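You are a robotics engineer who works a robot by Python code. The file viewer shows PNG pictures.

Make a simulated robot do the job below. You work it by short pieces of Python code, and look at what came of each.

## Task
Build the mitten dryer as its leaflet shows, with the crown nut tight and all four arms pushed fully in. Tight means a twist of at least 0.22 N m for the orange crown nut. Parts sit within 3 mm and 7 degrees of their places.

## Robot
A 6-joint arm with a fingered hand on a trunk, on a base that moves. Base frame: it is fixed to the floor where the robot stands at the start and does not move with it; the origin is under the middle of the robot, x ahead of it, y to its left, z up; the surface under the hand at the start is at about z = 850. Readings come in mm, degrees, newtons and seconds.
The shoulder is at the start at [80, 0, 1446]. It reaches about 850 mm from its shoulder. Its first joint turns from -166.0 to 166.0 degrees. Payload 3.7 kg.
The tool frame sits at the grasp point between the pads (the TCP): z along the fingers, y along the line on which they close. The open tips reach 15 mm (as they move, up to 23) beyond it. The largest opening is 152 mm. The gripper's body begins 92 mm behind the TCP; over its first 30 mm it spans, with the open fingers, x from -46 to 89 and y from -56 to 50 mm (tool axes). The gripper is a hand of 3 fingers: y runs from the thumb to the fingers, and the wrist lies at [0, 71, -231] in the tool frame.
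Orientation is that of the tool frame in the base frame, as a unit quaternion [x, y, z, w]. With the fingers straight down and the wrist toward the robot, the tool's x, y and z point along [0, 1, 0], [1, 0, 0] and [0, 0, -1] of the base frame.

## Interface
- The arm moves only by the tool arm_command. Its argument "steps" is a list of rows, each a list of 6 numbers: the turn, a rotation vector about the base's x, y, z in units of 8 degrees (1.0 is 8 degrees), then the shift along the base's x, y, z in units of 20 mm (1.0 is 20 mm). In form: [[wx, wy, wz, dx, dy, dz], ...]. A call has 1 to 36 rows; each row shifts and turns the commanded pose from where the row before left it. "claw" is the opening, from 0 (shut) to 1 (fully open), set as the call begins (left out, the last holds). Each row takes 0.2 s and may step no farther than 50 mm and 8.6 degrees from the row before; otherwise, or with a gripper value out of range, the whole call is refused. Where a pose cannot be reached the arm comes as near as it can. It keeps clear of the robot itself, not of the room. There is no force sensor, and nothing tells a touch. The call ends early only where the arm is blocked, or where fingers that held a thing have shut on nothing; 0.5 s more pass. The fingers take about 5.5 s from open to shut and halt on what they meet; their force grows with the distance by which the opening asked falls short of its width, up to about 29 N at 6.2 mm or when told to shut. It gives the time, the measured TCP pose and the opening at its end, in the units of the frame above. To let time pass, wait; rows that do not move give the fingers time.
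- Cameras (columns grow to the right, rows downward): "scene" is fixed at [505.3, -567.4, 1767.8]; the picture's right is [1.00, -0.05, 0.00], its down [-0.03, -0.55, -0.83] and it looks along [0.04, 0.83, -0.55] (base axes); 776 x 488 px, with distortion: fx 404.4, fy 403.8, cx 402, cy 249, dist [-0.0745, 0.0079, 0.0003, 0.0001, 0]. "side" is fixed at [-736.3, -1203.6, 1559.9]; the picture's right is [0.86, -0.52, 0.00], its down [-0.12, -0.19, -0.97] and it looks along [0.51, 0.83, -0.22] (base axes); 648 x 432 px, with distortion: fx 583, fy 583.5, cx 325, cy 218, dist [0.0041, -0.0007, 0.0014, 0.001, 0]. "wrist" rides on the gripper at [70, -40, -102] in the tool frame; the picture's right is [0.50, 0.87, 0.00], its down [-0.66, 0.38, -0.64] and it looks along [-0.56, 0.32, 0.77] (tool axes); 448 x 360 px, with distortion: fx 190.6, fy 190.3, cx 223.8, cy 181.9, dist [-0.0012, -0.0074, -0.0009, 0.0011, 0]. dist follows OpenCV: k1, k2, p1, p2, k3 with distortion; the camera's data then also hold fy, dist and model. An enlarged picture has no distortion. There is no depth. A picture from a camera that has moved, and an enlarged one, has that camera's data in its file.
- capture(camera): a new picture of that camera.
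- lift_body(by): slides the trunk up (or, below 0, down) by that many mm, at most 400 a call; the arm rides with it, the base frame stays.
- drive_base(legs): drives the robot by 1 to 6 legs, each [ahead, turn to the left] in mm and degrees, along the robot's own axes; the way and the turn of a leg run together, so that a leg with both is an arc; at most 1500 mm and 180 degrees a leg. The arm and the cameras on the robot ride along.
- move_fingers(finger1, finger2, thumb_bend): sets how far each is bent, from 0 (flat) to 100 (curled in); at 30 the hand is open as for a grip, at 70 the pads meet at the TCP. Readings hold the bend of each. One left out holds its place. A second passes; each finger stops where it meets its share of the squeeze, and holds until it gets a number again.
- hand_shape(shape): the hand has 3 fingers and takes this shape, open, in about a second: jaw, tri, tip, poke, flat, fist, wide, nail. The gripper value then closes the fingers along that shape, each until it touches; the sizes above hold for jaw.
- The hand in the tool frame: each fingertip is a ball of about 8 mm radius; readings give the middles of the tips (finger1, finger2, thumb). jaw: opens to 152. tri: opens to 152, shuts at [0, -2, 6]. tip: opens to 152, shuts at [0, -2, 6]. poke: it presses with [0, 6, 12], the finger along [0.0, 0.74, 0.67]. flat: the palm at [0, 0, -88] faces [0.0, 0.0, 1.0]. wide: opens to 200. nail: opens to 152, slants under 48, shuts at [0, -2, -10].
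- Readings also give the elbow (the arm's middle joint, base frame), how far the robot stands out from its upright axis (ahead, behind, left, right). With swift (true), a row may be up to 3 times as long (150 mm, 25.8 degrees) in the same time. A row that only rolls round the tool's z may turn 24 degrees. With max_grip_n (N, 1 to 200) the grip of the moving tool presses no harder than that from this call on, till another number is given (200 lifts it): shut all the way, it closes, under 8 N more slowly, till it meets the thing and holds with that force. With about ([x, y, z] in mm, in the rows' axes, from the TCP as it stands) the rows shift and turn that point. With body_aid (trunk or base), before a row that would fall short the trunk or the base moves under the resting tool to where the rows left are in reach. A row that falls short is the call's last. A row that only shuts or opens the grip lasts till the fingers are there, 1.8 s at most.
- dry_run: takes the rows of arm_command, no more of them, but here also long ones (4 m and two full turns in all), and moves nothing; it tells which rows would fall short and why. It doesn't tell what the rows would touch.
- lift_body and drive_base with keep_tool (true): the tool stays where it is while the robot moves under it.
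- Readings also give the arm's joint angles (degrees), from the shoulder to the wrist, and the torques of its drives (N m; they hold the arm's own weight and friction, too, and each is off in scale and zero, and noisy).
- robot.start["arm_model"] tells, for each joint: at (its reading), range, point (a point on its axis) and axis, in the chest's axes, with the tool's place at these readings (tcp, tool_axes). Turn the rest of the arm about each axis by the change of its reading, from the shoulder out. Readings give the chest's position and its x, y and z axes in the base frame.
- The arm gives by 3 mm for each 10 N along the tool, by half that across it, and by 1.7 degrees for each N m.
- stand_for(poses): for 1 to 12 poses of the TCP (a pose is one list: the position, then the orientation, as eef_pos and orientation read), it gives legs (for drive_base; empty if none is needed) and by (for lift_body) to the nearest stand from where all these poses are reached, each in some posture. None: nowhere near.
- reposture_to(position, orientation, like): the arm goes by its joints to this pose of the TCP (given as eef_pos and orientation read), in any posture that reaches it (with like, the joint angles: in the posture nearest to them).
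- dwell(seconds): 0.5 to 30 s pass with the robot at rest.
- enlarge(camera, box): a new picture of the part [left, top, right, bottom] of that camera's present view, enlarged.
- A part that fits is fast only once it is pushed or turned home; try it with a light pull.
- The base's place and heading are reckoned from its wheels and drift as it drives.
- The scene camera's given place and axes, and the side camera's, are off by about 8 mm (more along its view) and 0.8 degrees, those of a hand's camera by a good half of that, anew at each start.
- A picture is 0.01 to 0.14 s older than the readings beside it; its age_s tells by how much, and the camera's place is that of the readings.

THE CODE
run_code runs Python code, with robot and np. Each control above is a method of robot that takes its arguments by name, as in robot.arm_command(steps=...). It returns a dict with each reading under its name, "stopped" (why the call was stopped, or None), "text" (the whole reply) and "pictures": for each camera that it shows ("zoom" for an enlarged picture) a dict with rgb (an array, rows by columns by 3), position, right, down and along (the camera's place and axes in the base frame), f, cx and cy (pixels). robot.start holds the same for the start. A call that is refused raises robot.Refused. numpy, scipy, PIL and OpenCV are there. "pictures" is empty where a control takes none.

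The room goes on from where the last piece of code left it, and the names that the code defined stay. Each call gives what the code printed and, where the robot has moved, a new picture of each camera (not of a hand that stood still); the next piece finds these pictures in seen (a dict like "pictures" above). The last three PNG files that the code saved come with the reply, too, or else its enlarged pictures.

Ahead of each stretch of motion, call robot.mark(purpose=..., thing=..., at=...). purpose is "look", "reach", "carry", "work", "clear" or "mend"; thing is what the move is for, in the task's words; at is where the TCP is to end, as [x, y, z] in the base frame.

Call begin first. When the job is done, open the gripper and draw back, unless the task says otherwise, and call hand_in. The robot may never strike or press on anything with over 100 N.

Request:
begin()

```text
The code runs in /workdir/runs/start0.
time_s: 0.0
eef_pos: [532.8, -72.4, 922.2]
orientation: [0.707, 0.708, 0.0, 0.0]
width: 151.9
shape: jaw
bend: [30.0, 30.0, 30.0]
fingertips: [[73.0, 41.9, 6.2], [-72.1, 42.2, 6.6], [0.3, -84.3, 6.0]]
joint angles: [7.9, 49.8, 0.0, 25.7, -5.6, -115.2, -8.4]
joint torques: [1.62, 13.6, 1.34, 3.33, 0.0, -0.46, 0.31]
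elbow: [363.4, -40.0, 1253.0]
trunk travel left (down, up): [-806.0, 34.0]
robot x, y, heading: [0.4, 1.7, -0.2]
stands out: [658.0, 268.0, 304.0, 304.0]
chest position: [-0.5, -0.3, 1444.7]
chest axes: [[1.0, 0.0, 0.0], [0.0, 1.0, 0.0], [0.0, 0.0, 1.0]]
at 0 s; pictures: scene, wrist, side
```

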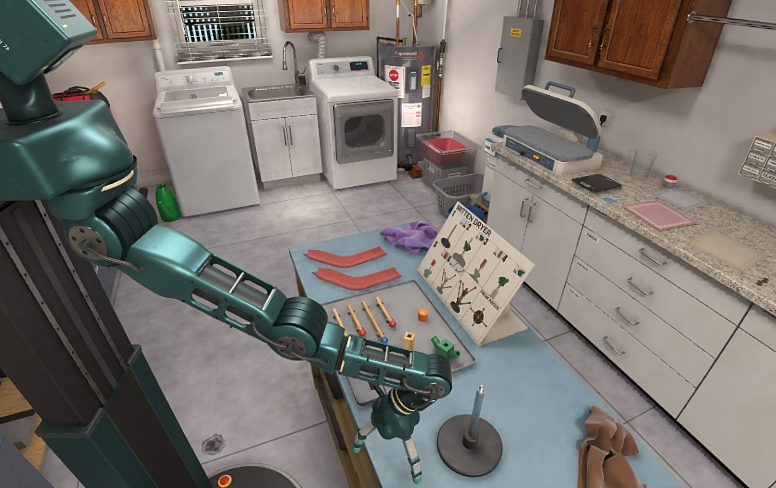

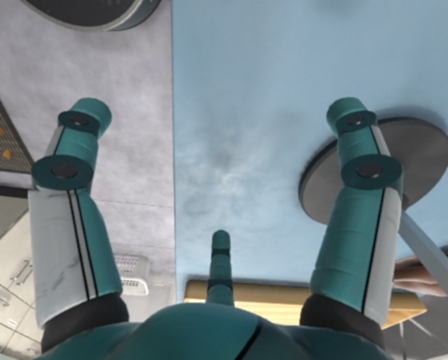

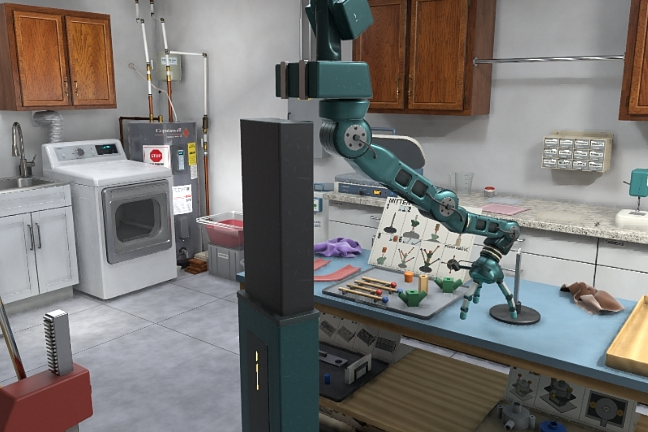

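```python
from PIL import Image
import json
def save(p,name):
    Image.fromarray(p['rgb']).save(name)
r=robot.enlarge(camera='scene',box=[410,195,545,350]); z=r['pictures']['zoom']; save(z,'a.png'); print(z['rgb'].shape, {k:v for k,v in z.items() if k!='rgb'})
r=robot.enlarge(camera='side',box=[365,190,485,290]); save(r['pictures']['zoom'],'b.png')
r=robot.enlarge(camera='scene',box=[315,275,495,395]); save(r['pictures']['zoom'],'c.png')
print({k:v for k,v in robot.start.items() if k not in('pictures','text')})
```

```text
(487, 776, 3) {'position': array([ 505.3, -567.4, 1767.8]), 'right': array([ 0.9986, -0.0529,  0.    ]), 'down': array([-0.0292, -0.5512, -0.8339]), 'along': array([ 0.0441,  0.8327, -0.552 ]), 'f': 1253.2, 'cx': 150.9, 'cy': 169.5, 'age_s': 0.087}
{'stopped': None, 'time_s': 0.0, 'eef_pos': [532.8, -72.4, 922.2], 'orientation': [0.707, 0.708, 0.0, 0.0], 'width': 151.9, 'shape': 'jaw', 'bend': [30.0, 30.0, 30.0], 'fingertips': [[73.0, 41.9, 6.2], [-72.1, 42.2, 6.6], [0.3, -84.3, 6.0]], 'joint angles': [7.9, 49.8, 0.0, 25.7, -5.6, -115.2, -8.4], 'joint torques': [1.62, 13.6, 1.34, 3.33, 0.0, -0.46, 0.31], 'elbow': [363.4, -40.0, 1253.0], 'trunk travel left (down, up)': [-806.0, 34.0], 'robot x, y, heading': [0.4, 1.7, -0.2], 'stands out': [658.0, 268.0, 304.0, 304.0], 'chest position': [-0.5, -0.3, 1444.7], 'chest axes': [[1.0, 0.0, 0.0], [0.0, 1.0, 0.0], [0.0, 0.0, 1.0]], 'arm_model': {'at': [7.87, 49.83, 0.0, 25.7, -5.58, -115.17, -8.42], 'range': [[-164.0, 164.0], [-66.0, 124.0], [0.0, 0.0], [2.0, 147.0], [-164.0, 164.0], [-115.0, 55.0], [-172.0, 172.0]], 'point': [[79.9, 0.0, 98.3], [79.9, 0.0, 0.1], [157.4, -10.7, -66.0], [360.7, -38.8, -193.3], [432.3, -48.7, -248.1], [603.0, -72.3, -292.6], [558.1, -72.3, -346.2]], 'axis': [[0.0, 0.0, -1.0], [-0.137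, -0.9906, 0.0], [0.0, 0.0, 0.0], [-0.137, -0.9906, 0.0], [0.9592, -0.1326, -0.2497], [-0.1122, -0.9892, 0.0943], [-0.6428, -0.0001, -0.7661]], 'slides': [False, False, False, False, False, False, False], 'tcp': [532.3, -72.3, -523.2], 'tool_axes': [[0.0, 1.0, -0.0001], [1.0, 0.0, 0.0], [0.0, -0.0001, -1.0]]}}
at 0 s; pictures: a.png, b.png, c.png
```

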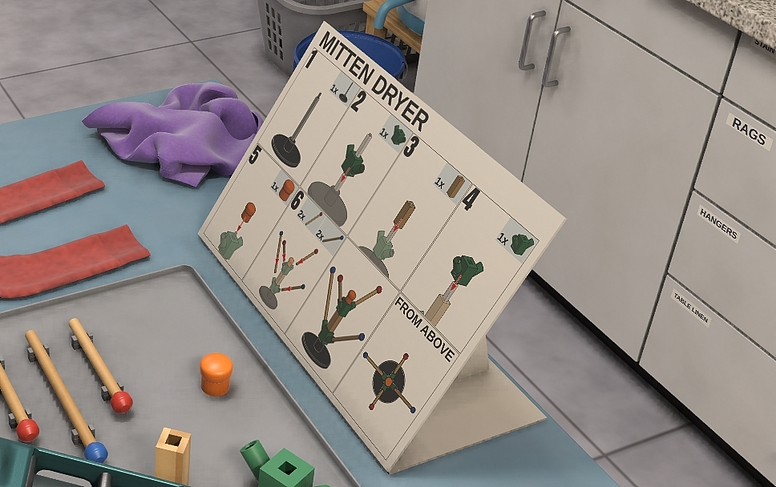

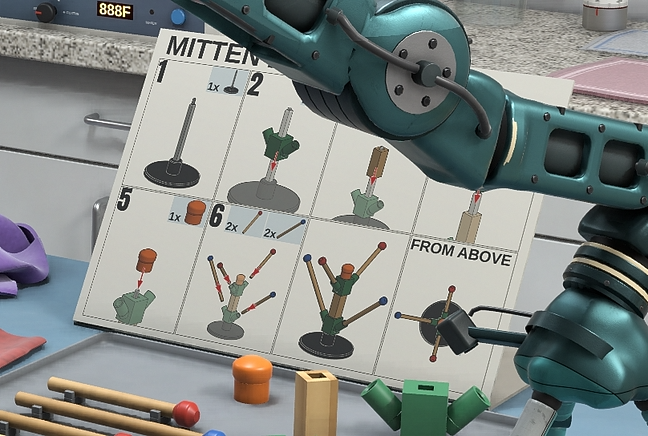

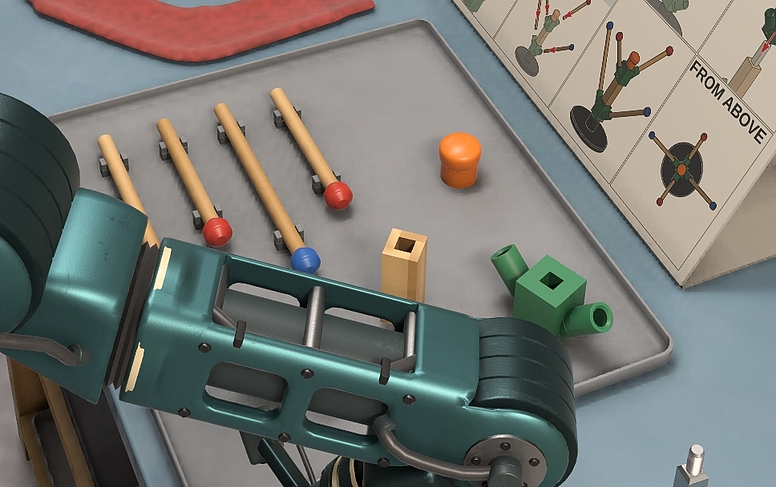

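```python
import cv2
def zoom(cam,box,name=None):
    z=robot.enlarge(camera=cam,box=box)['pictures']['zoom']
    if name: save(z,name)
    return z
z1=zoom('scene',[425,198,535,280]); z2=zoom('scene',[412,250,522,348]); 
for z,n in((z1,'a.png'),(z2,'b.png')):
    Image.fromarray(z['rgb']).resize((z['rgb'].shape[1]*2,z['rgb'].shape[0]*2),Image.LANCZOS).save(n); print(z['f'])
z3=zoom('side',[368,222,468,280]); Image.fromarray(z3['rgb']).resize((z3['rgb'].shape[1]*2,z3['rgb'].shape[0]*2),Image.LANCZOS).save('c.png'); print(z3['f'])
```

```text
2378.2
1987.1
3782.5
at 0 s; pictures: a.png, b.png, c.png
```

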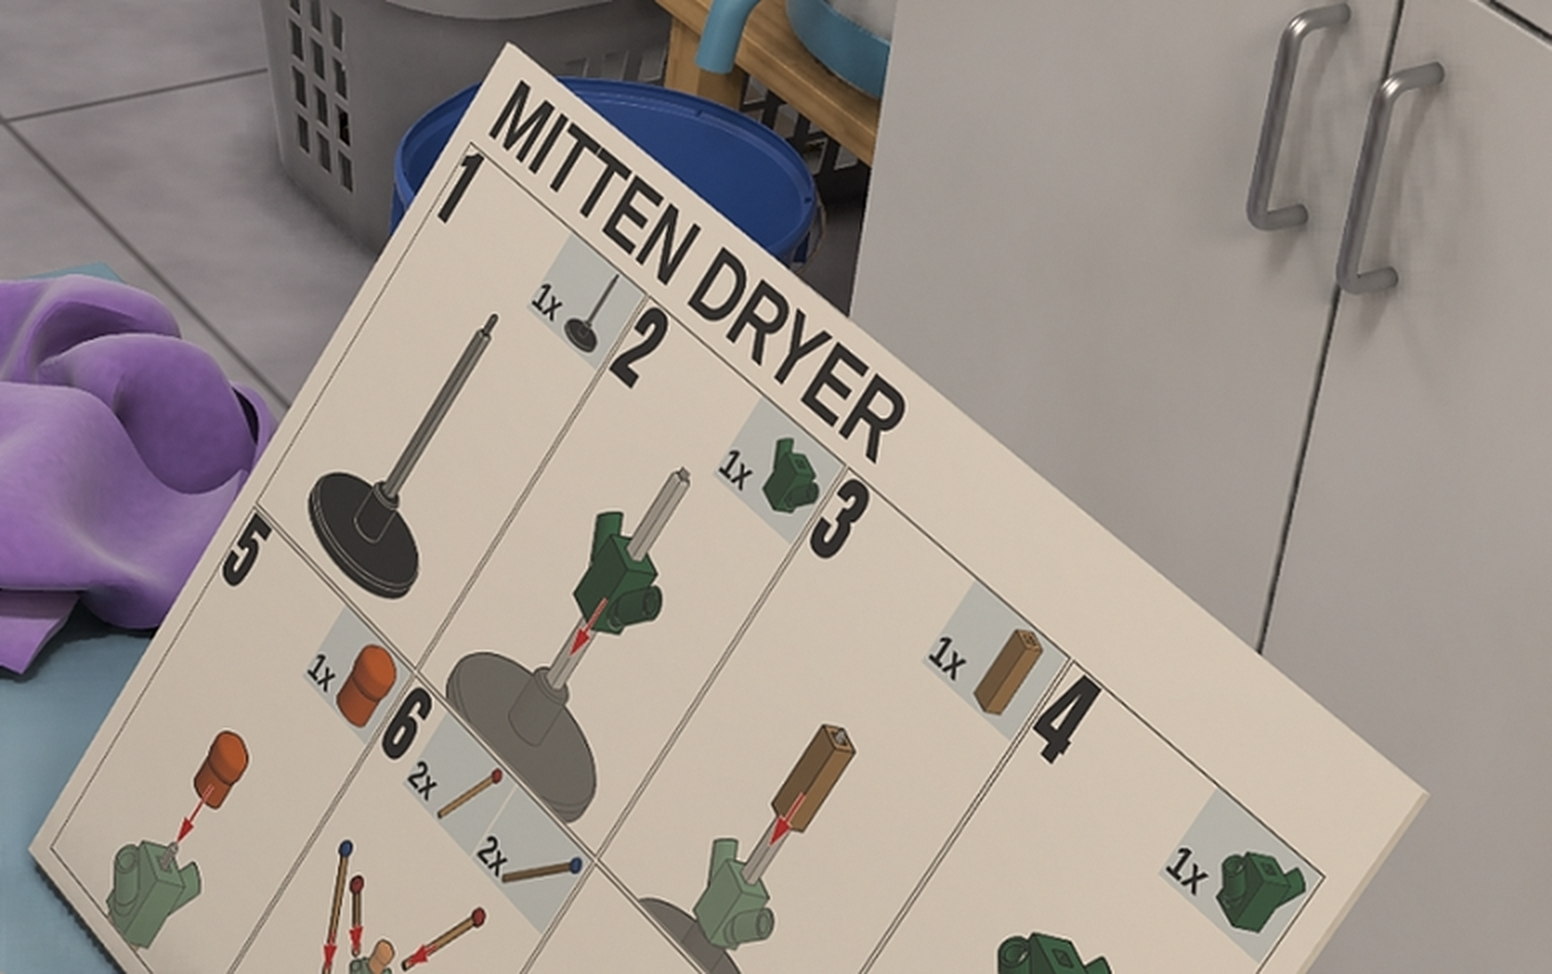

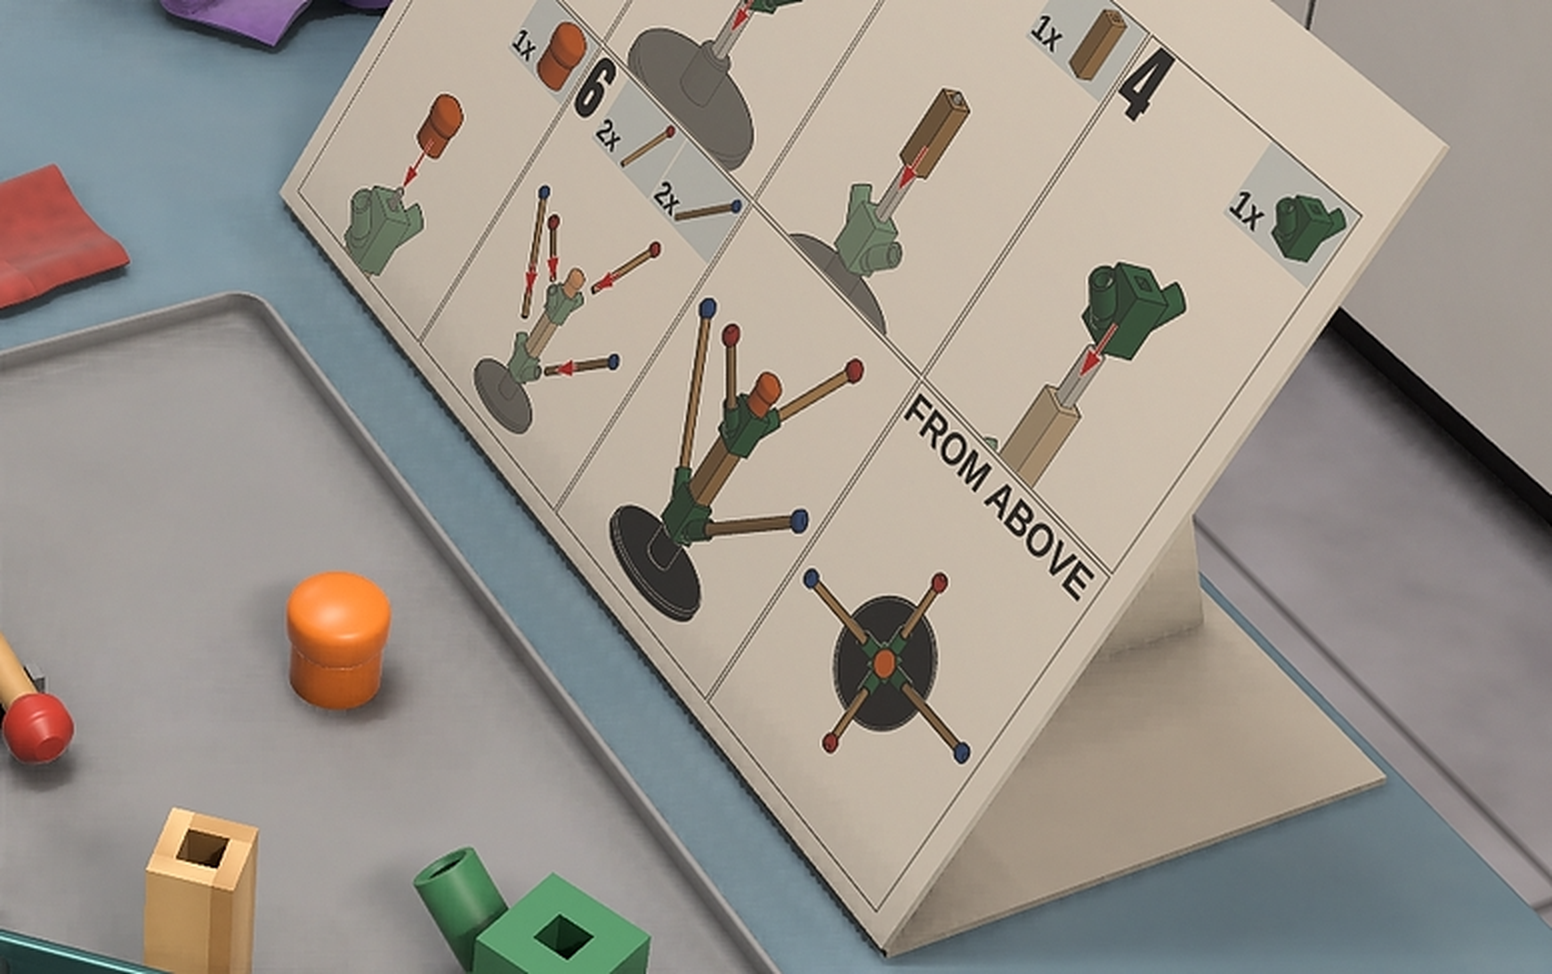

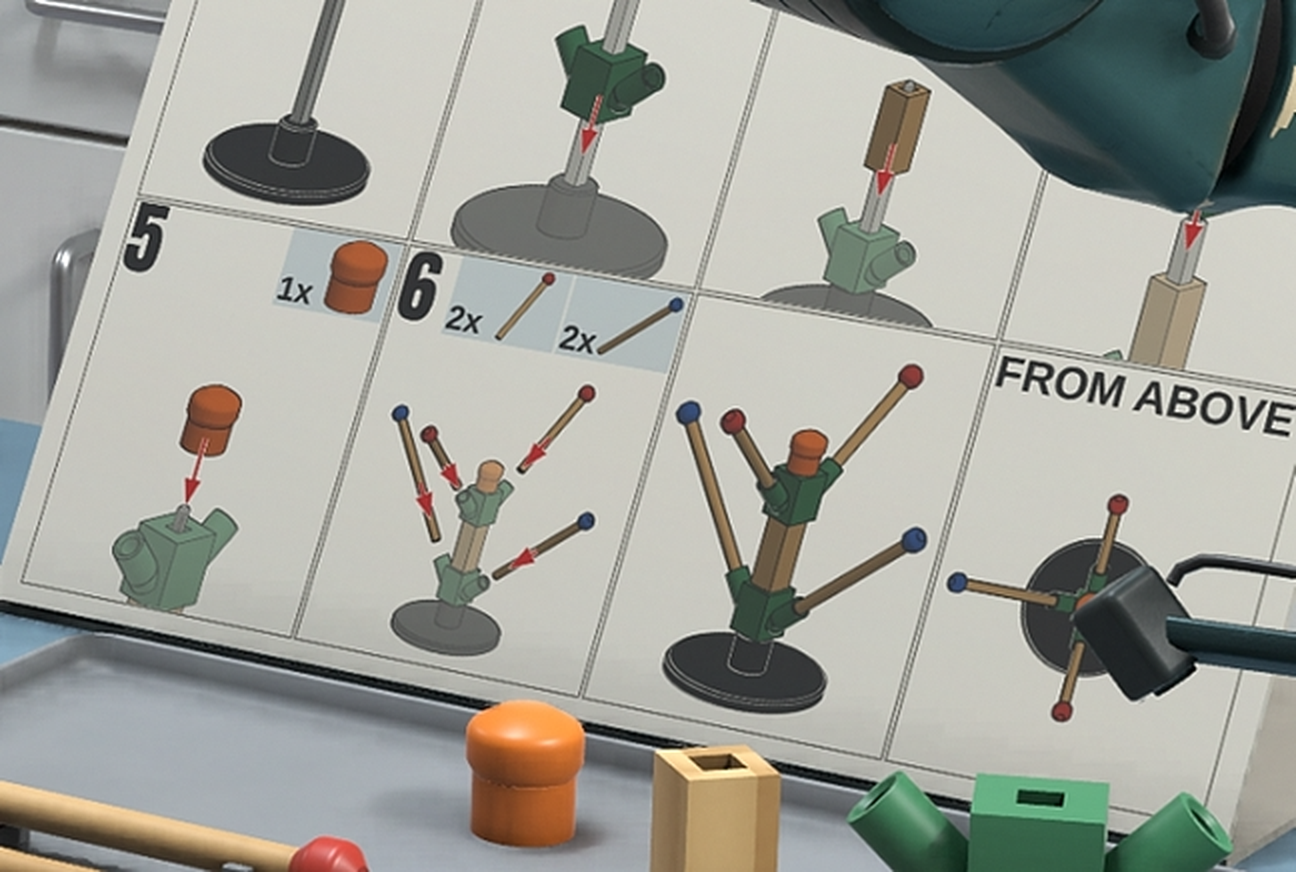

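```python
def big(z,n,s=2):
    Image.fromarray(z['rgb']).resize((z['rgb'].shape[1]*s,z['rgb'].shape[0]*s),Image.LANCZOS).save(n)
Z={}
Z['s_tray']=zoom('side',[375,255,475,322]); big(Z['s_tray'],'a.png')
Z['s_arms']=zoom('side',[320,255,420,322]); big(Z['s_arms'],'b.png')
Z['s_post']=zoom('side',[450,240,580,330]); big(Z['s_post'],'c.png')
for k in Z: print(k,Z[k]['f'],Z[k]['cx'],Z[k]['cy'])
```

```text
s_tray 3782.5 -324.3 -238.4
s_arms 3779.5 32.5 -238.2
s_post 2829.4 -596.3 -106.0
at 0 s; pictures: a.png, b.png, c.png
```

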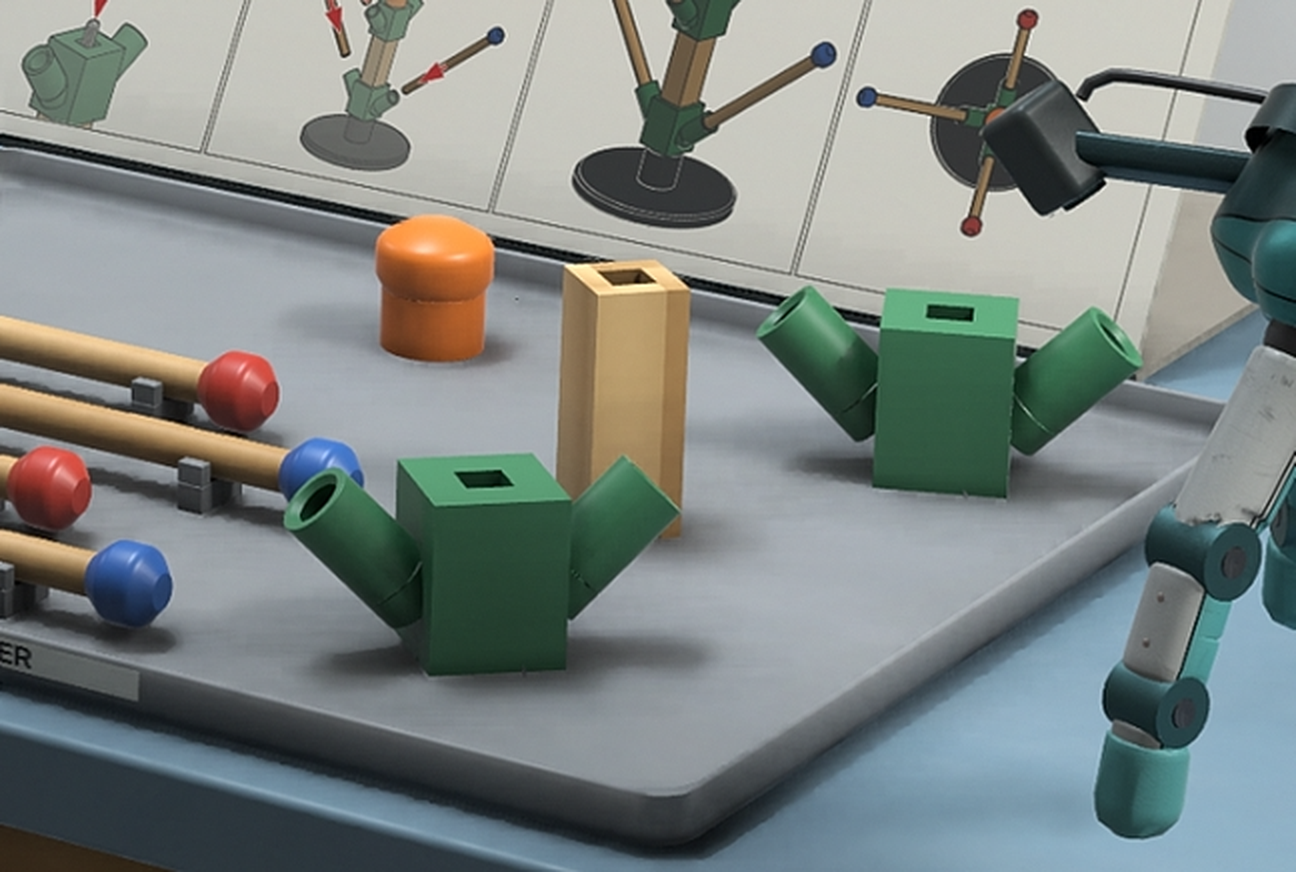

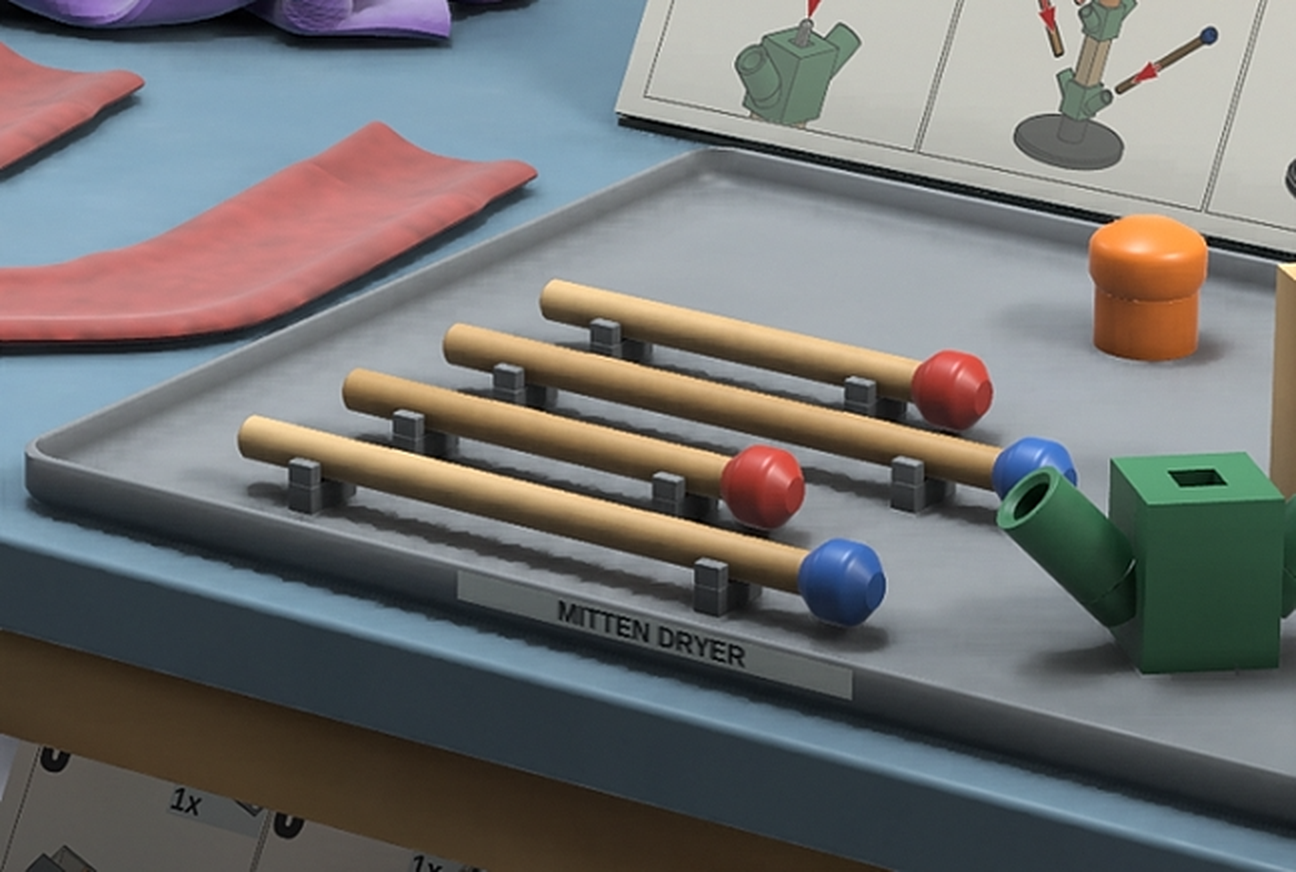

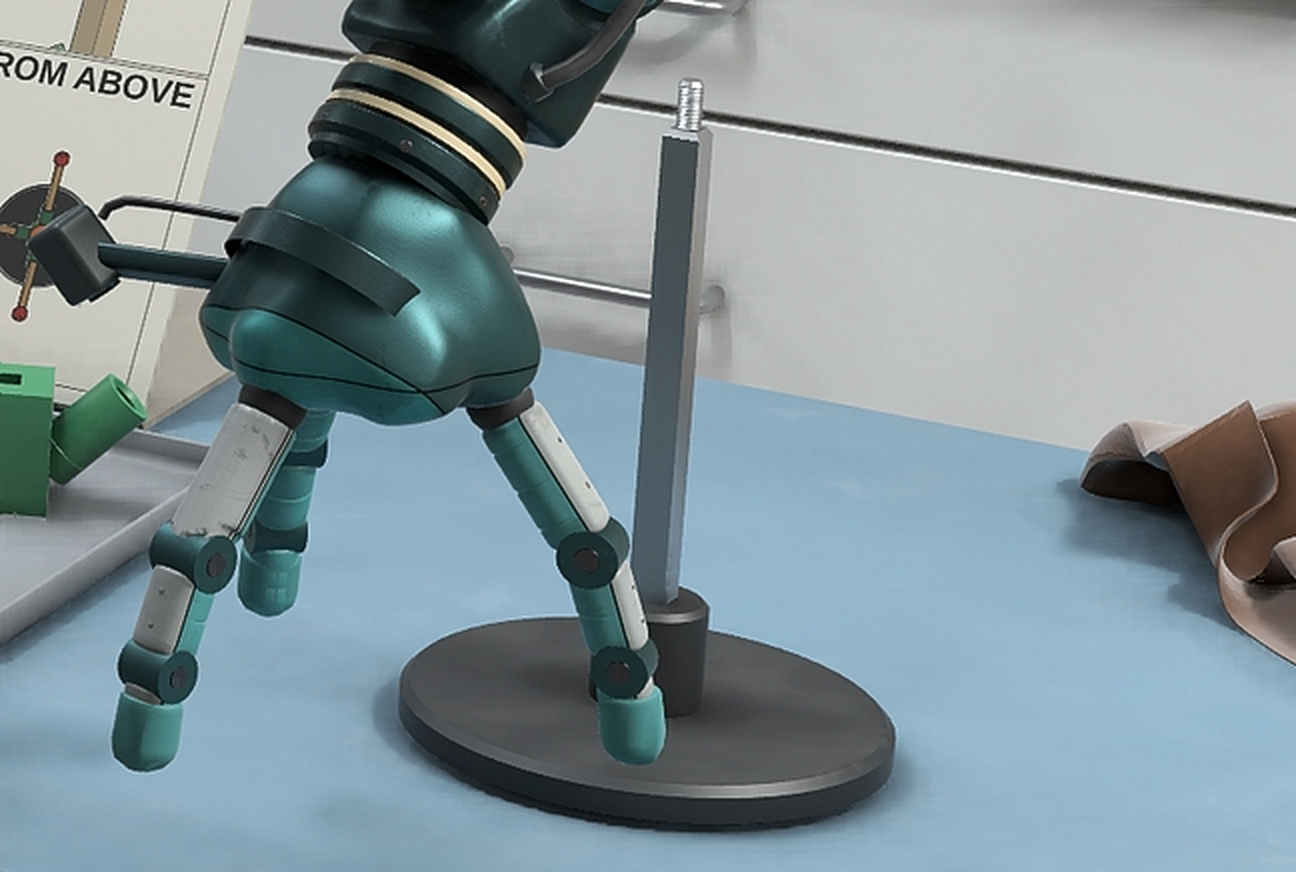

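```python
Z['c_tray']=zoom('scene',[375,295,485,370]); big(Z['c_tray'],'a.png')
Z['c_arms']=zoom('scene',[315,285,425,360]); big(Z['c_arms'],'b.png')
Z['c_post']=zoom('scene',[410,378,530,484]); big(Z['c_post'],'c.png')
for k in Z: print(k,Z[k]['f'],Z[k]['cx'],Z[k]['cy'])
```

```text
s_tray 3782.5 -324.3 -238.4
s_arms 3779.5 32.5 -238.2
s_post 2829.4 -596.3 -106.0
c_tray 2587.8 206.8 -295.4
c_arms 2590.9 595.1 -231.3
c_post 1743.0 85.5 -561.0
at 0 s; pictures: a.png, b.png, c.png
```

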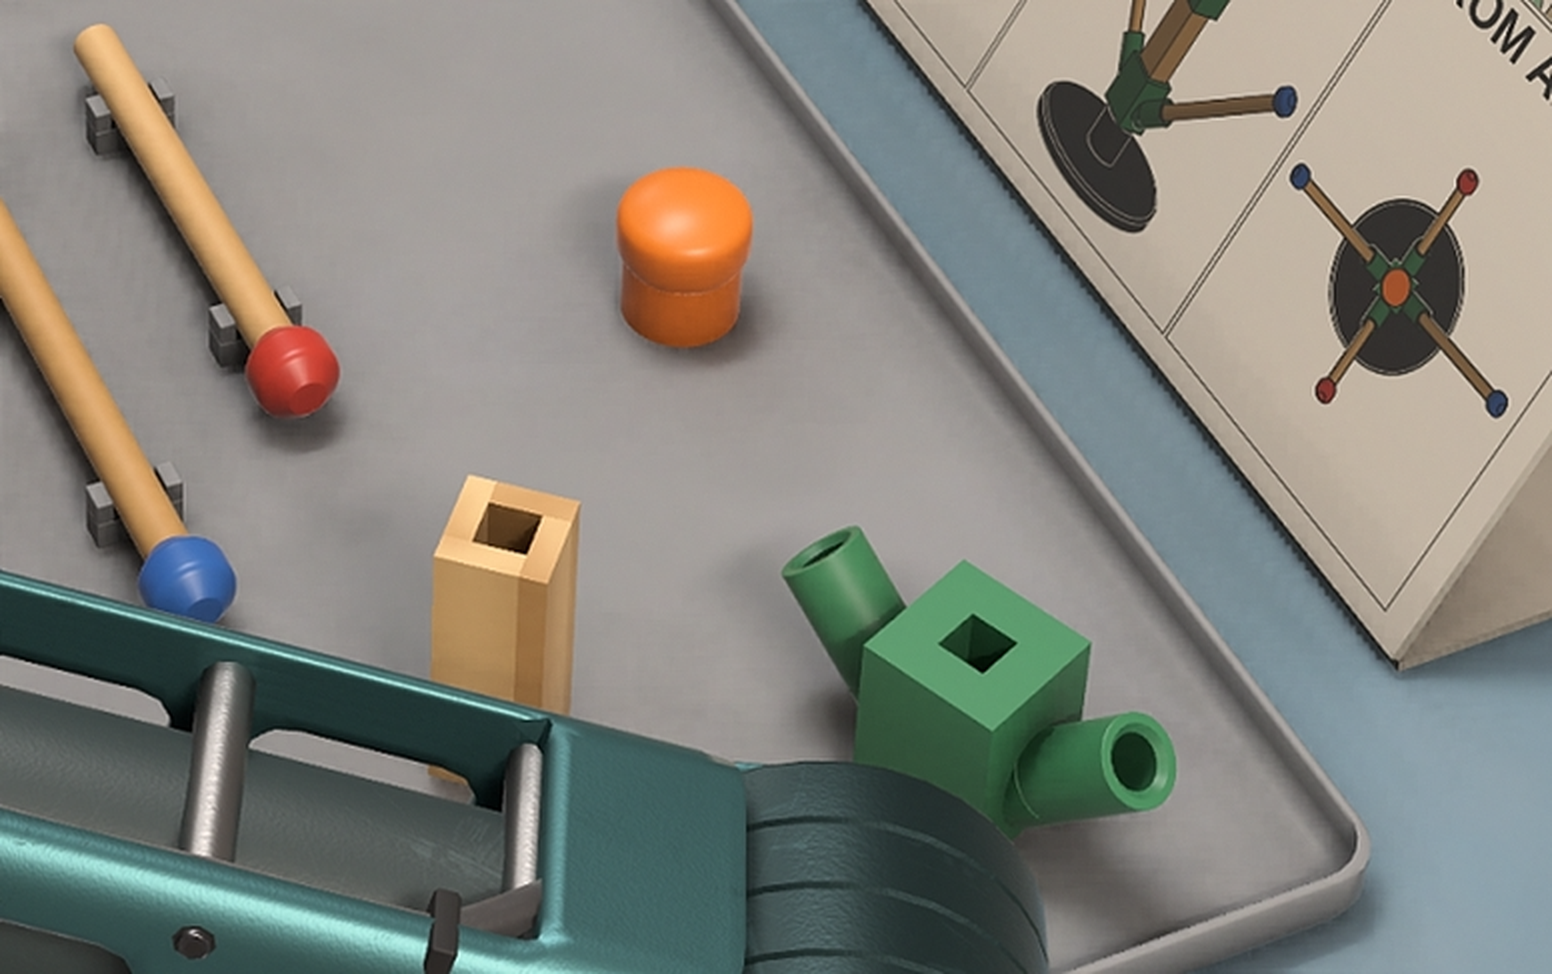

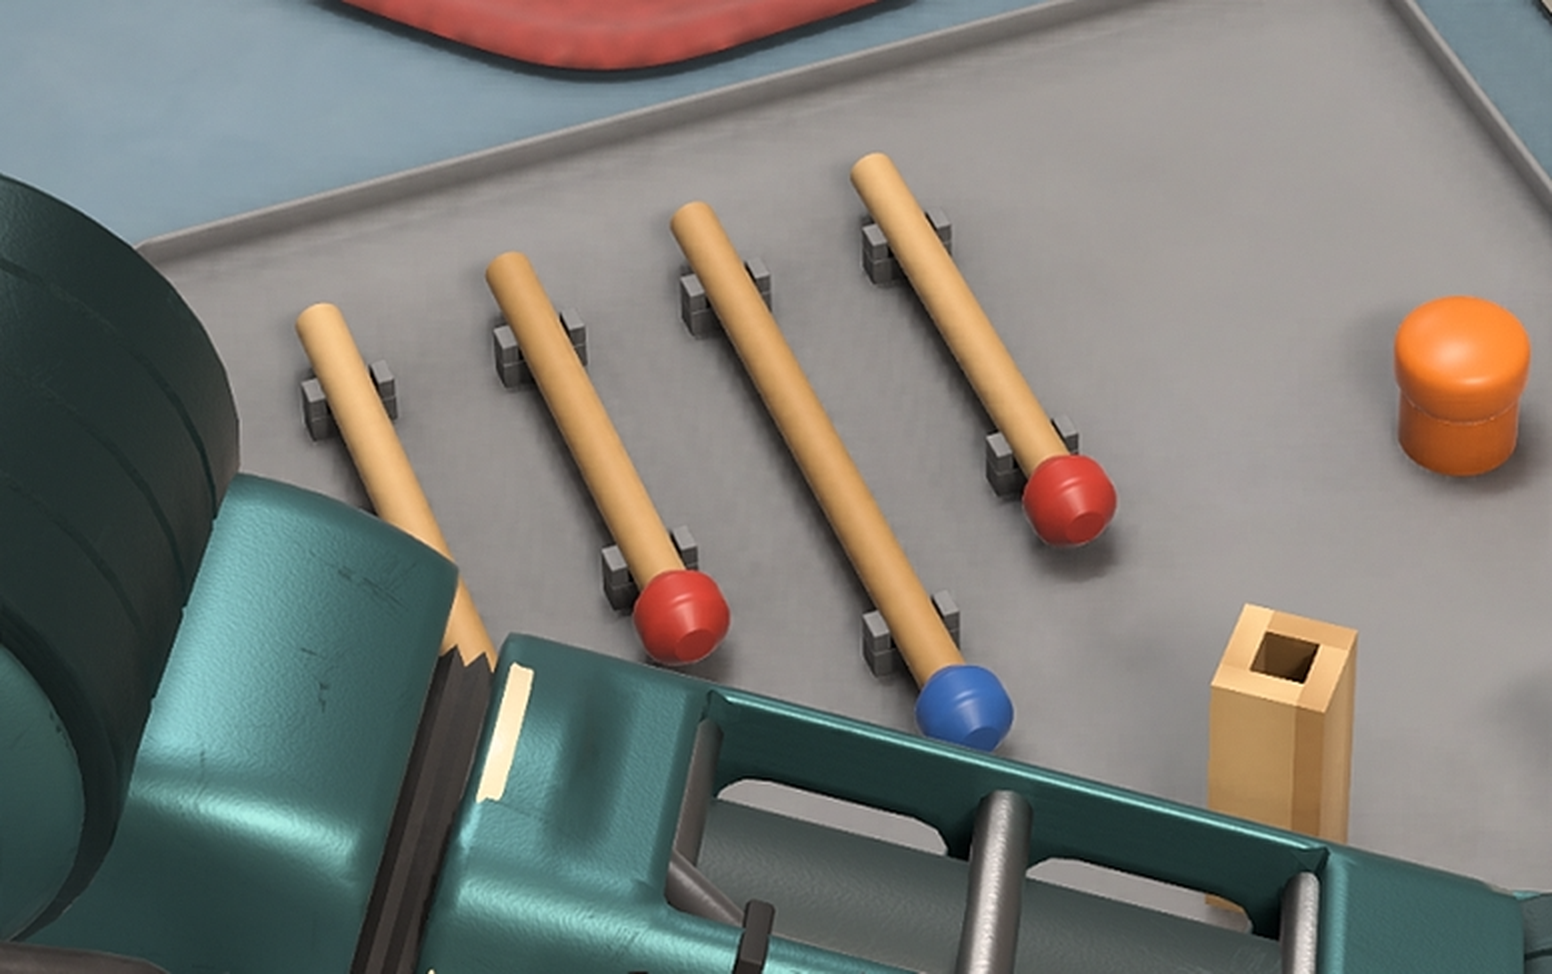

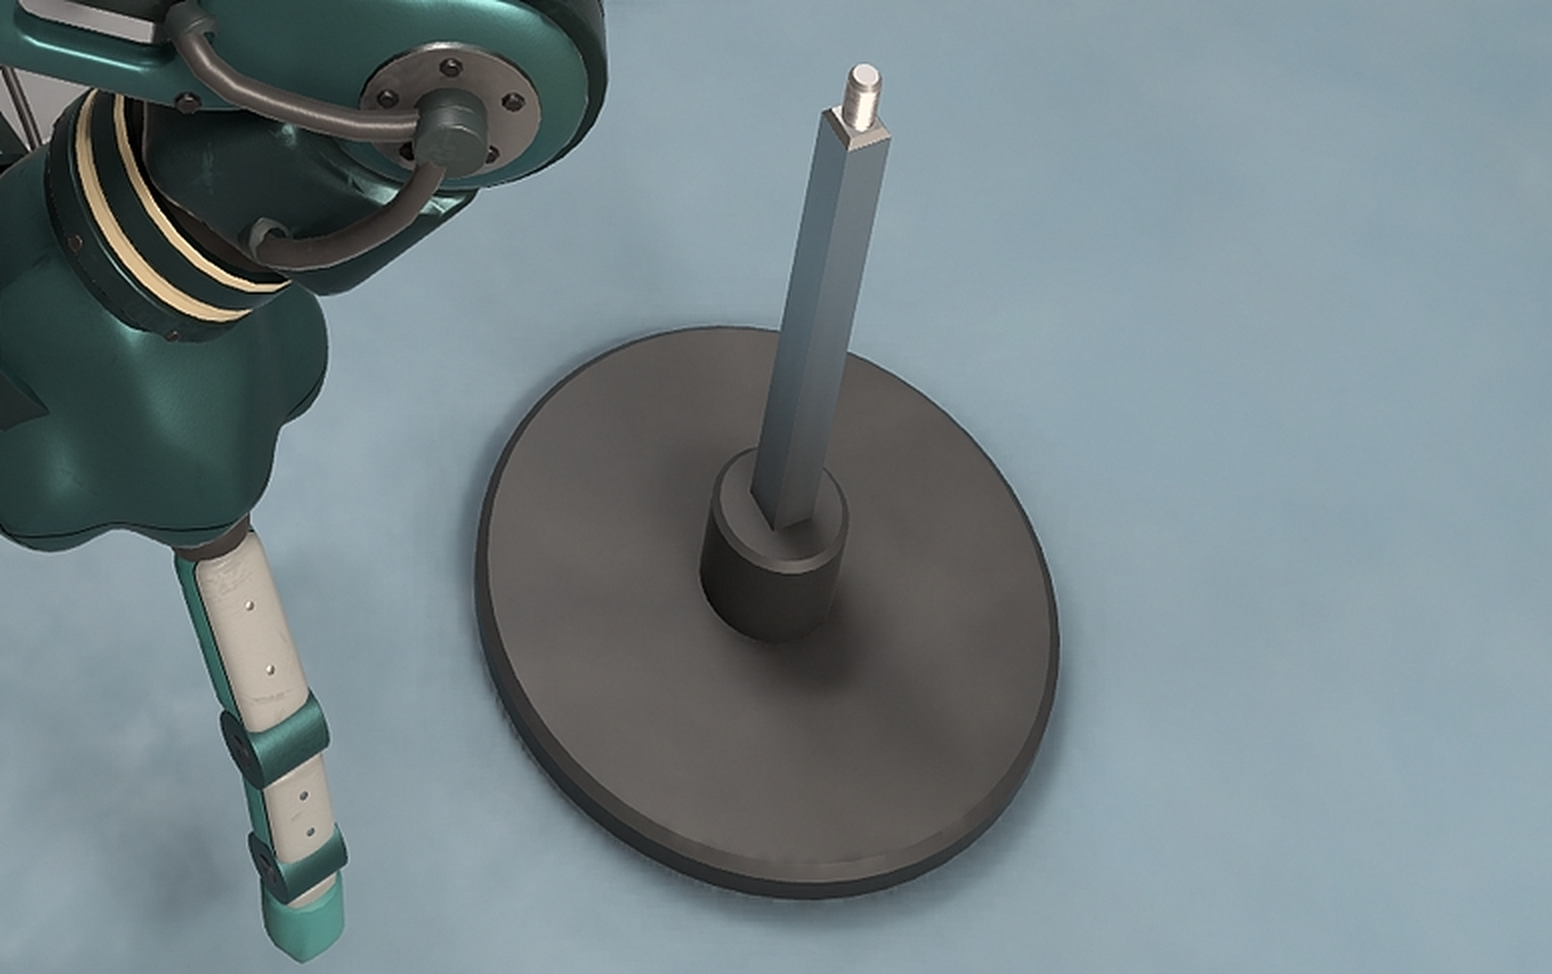

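```python
from scipy.spatial.transform import Rotation as Rot
from scipy.optimize import least_squares
np.set_printoptions(precision=2,suppress=True,linewidth=160)
def camR(z):
    M=np.array([z['right'],z['down'],z['along']],float).T
    U,_,Vt=np.linalg.svd(M); return U@Vt
def ray0(z,u,v,s=2):
    u=(u+.5)/s-.5; v=(v+.5)/s-.5
    d=camR(z)@np.array([(u-z['cx'])/z['f'],(v-z['cy'])/z.get('fy',z['f']),1]); return np.array(z['position'],float),d/np.linalg.norm(d)
def tri(rays):
    A=np.zeros((3,3));b=np.zeros(3)
    for o,d in rays:
        P=np.eye(3)-np.outer(d,d);A+=P;b+=P@o
    p=np.linalg.solve(A,b)
    return p,[round(float(np.linalg.norm(np.cross(p-o,d))),2) for o,d in rays]
def onz(r,h):
    o,d=r; return o+d*(h-o[2])/d[2]
OBS={
'hB1':[('c_tray',965,560),('s_tray',887,288)],
'hB2':[('c_tray',1091,643),('s_tray',1019,297)],
'hB3':[('c_tray',993,729),('s_tray',1015,338)],
'hB4':[('c_tray',864,644),('s_tray',880,329)],
'sp1':[('c_tray',470,475),('s_tray',563,266)],
'sp2':[('c_tray',581,501),('s_tray',655,260)],
'sp3':[('c_tray',548,583),('s_tray',690,289)],
'sp4':[('c_tray',434,557),('s_tray',597,295)],
'nut':[('c_tray',685,208),('s_tray',436,222)],
'r2':[('c_arms',1070,500),('s_arms',952,390)],
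'r1':[('c_arms',682,617),('s_arms',763,487)],
'b2':[('c_arms',965,711),('s_arms',1035,478)],
'stud':[('c_post',866,74),('s_post',690,81)],
}
for k,o in OBS.items():
    print(k,*tri([ray0(Z[a],u,v) for a,u,v in o]))
print('f2',tri([ray0(Z['c_post'],302,922),ray0(Z['s_post'],632,738)]))
print({k:v for k,v in robot.start['pictures']['wrist'].items() if k!='rgb'})
Z['w0']=zoom('wrist',[0,0,448,360]); big(Z['w0'],'a.png',3); print({k:v for k,v in Z['w0'].items() if k!='rgb'})
Z['c_hand']=zoom('scene',[340,380,450,488]); big(Z['c_hand'],'b.png')
```

```text
hB1 [676.43 290.32 878.95] [6.8, 6.8]
hB2 [701.29 263.33 879.46] [7.43, 7.43]
hB3 [675.1  237.74 880.02] [6.93, 6.93]
hB4 [649.61 264.34 879.62] [6.33, 6.33]
sp1 [561.58 296.44 904.47] [5.07, 5.07]
sp2 [586.45 287.23 904.38] [5.32, 5.32]
sp3 [576.85 261.73 905.05] [5.44, 5.44]
sp4 [551.69 270.53 905.33] [5.23, 5.23]
nut [624.27 424.23 869.56] [6.41, 6.41]
r2 [523.66 389.17 848.67] [4.01, 4.01]
r1 [428.05 349.9  851.06] [2.95, 2.95]
b2 [496.11 317.13 850.33] [3.93, 3.93]
stud [ 699.26  -21.17 1058.42] [9.37, 9.37]
f2 (array([ 554.6 , -138.27,  905.39]), [8.75, 8.75])
{'position': array([ 491.7,   -2.5, 1026.1]), 'right': array([ 0.87,  0.5 , -0.  ]), 'down': array([ 0.38, -0.66,  0.64]), 'along': array([ 0.32, -0.56, -0.77]), 'f': 190.6, 'cx': 223.8, 'cy': 181.9, 'fy': 190.3, 'dist': array([-0.  , -0.01, -0.  ,  0.  ,  0.  ]), 'model': 'radial', 'age_s': 0.038}
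{'position': array([ 491.7,   -2.5, 1026.1]), 'right': array([ 0.87,  0.5 , -0.  ]), 'down': array([ 0.38, -0.66,  0.64]), 'along': array([ 0.32, -0.56, -0.77]), 'f': 179.3, 'cx': 225.1, 'cy': 180.3, 'age_s': 0.038}
at 0 s; pictures: a.png, b.png
```

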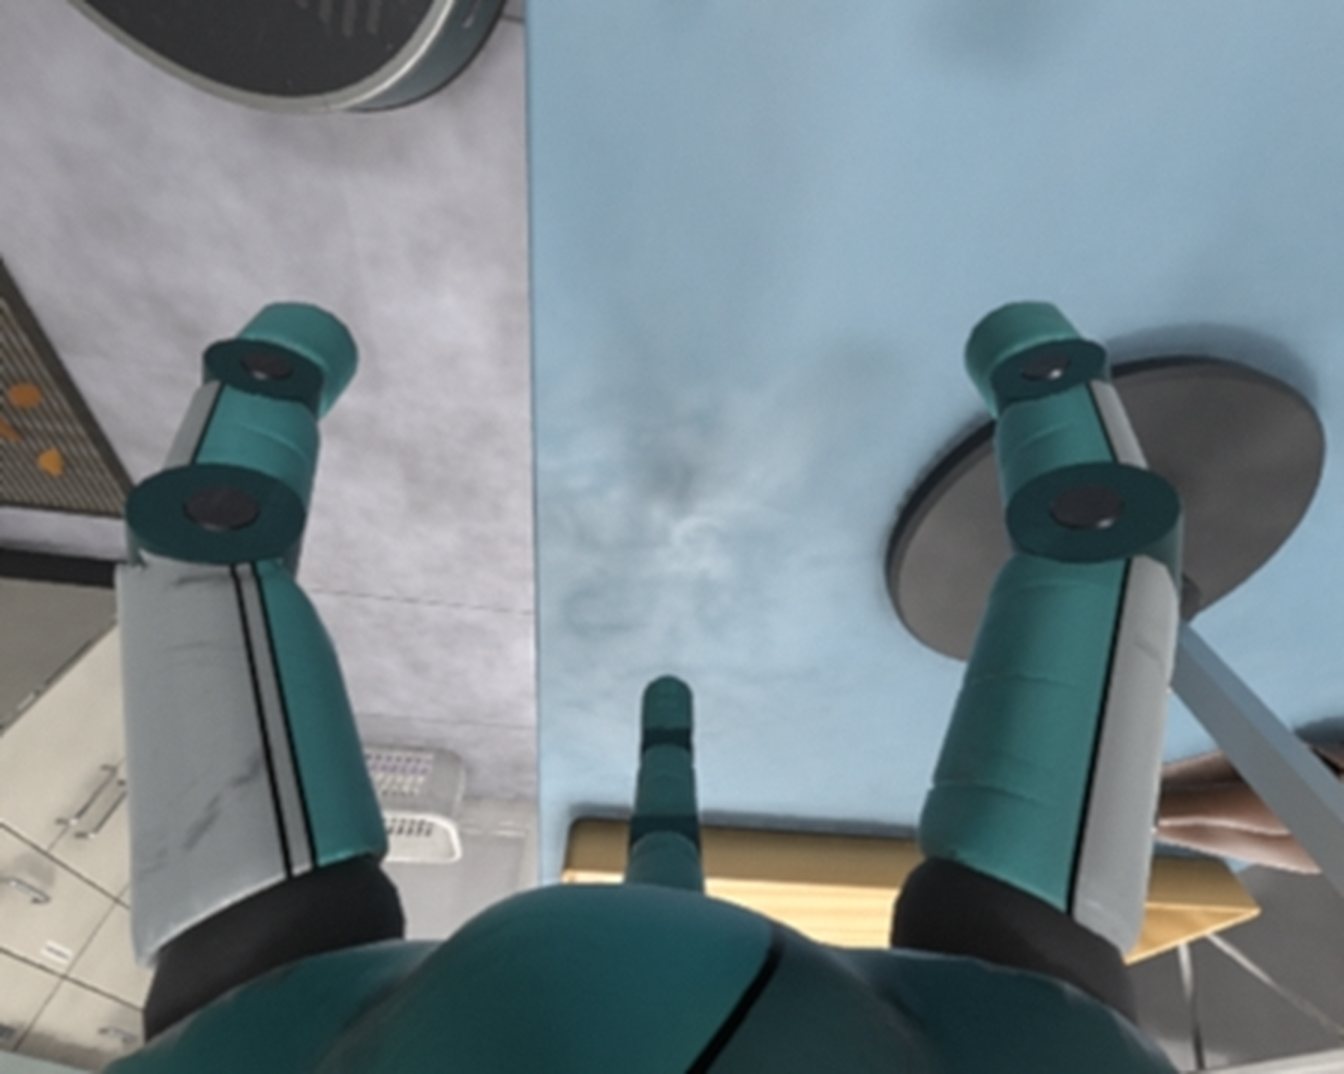

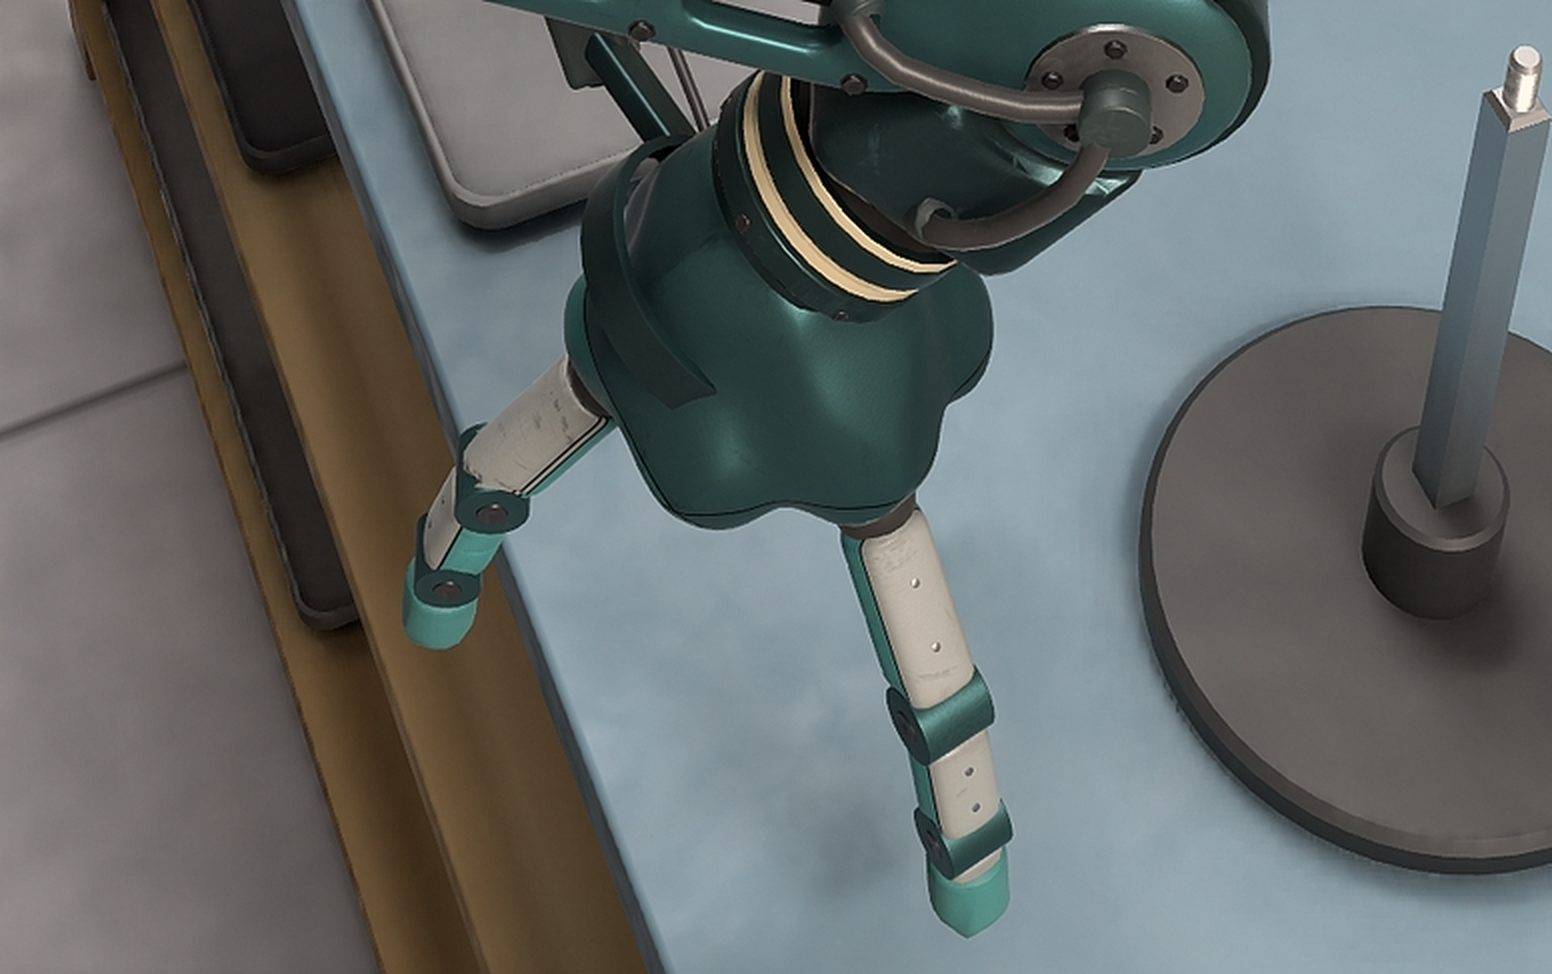

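```python
STATE={'r':robot.start,'n':0}
POSES={}
def Rq(q): return Rot.from_quat(q).as_matrix()
def shot(name,cam,box,fn=None,s=2):
    r=robot.enlarge(camera=cam,box=[float(b) for b in box]); z=r['pictures']['zoom']
    z['cam']=cam; z['pose']=STATE['n']; z['s']=s
    POSES[STATE['n']]=STATE['r']
    Z[name]=z
    if fn: big(z,fn,s)
    return z
for k in Z:
    Z[k]['cam']={'s':'side','c':'scene','w':'wrist'}[k[0]]; Z[k]['pose']=0; Z[k]['s']=3 if k[0]=='w' else 2
POSES[0]=robot.start
r=robot.enlarge(camera='wrist',box=[0,0,100,100]); print(r.keys(), r['text']); print([list(r['pictures']['zoom'][k]) for k in('position','right','down','along')])
shot('s_hand','side',[440,255,540,322],'a.png')
shot('s_far','side',[40,110,210,225],'b.png')
shot('c_far','scene',[290,40,450,140],'c.png')
```

```text
dict_keys(['stopped', 'text', '3.27 times; it has an f, cx and cy of its own', 'pictures']) 3.27 times; it has an f, cx and cy of its own
[[np.float64(491.7), np.float64(-2.5), np.float64(1026.1)], [np.float64(0.8665), np.float64(0.4992), np.float64(-0.0007)], [np.float64(0.383), np.float64(-0.6639), np.float64(0.6424)], [np.float64(0.3202), np.float64(-0.5569), np.float64(-0.7664)]]
at 0 s; pictures: a.png, b.png, c.png
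```

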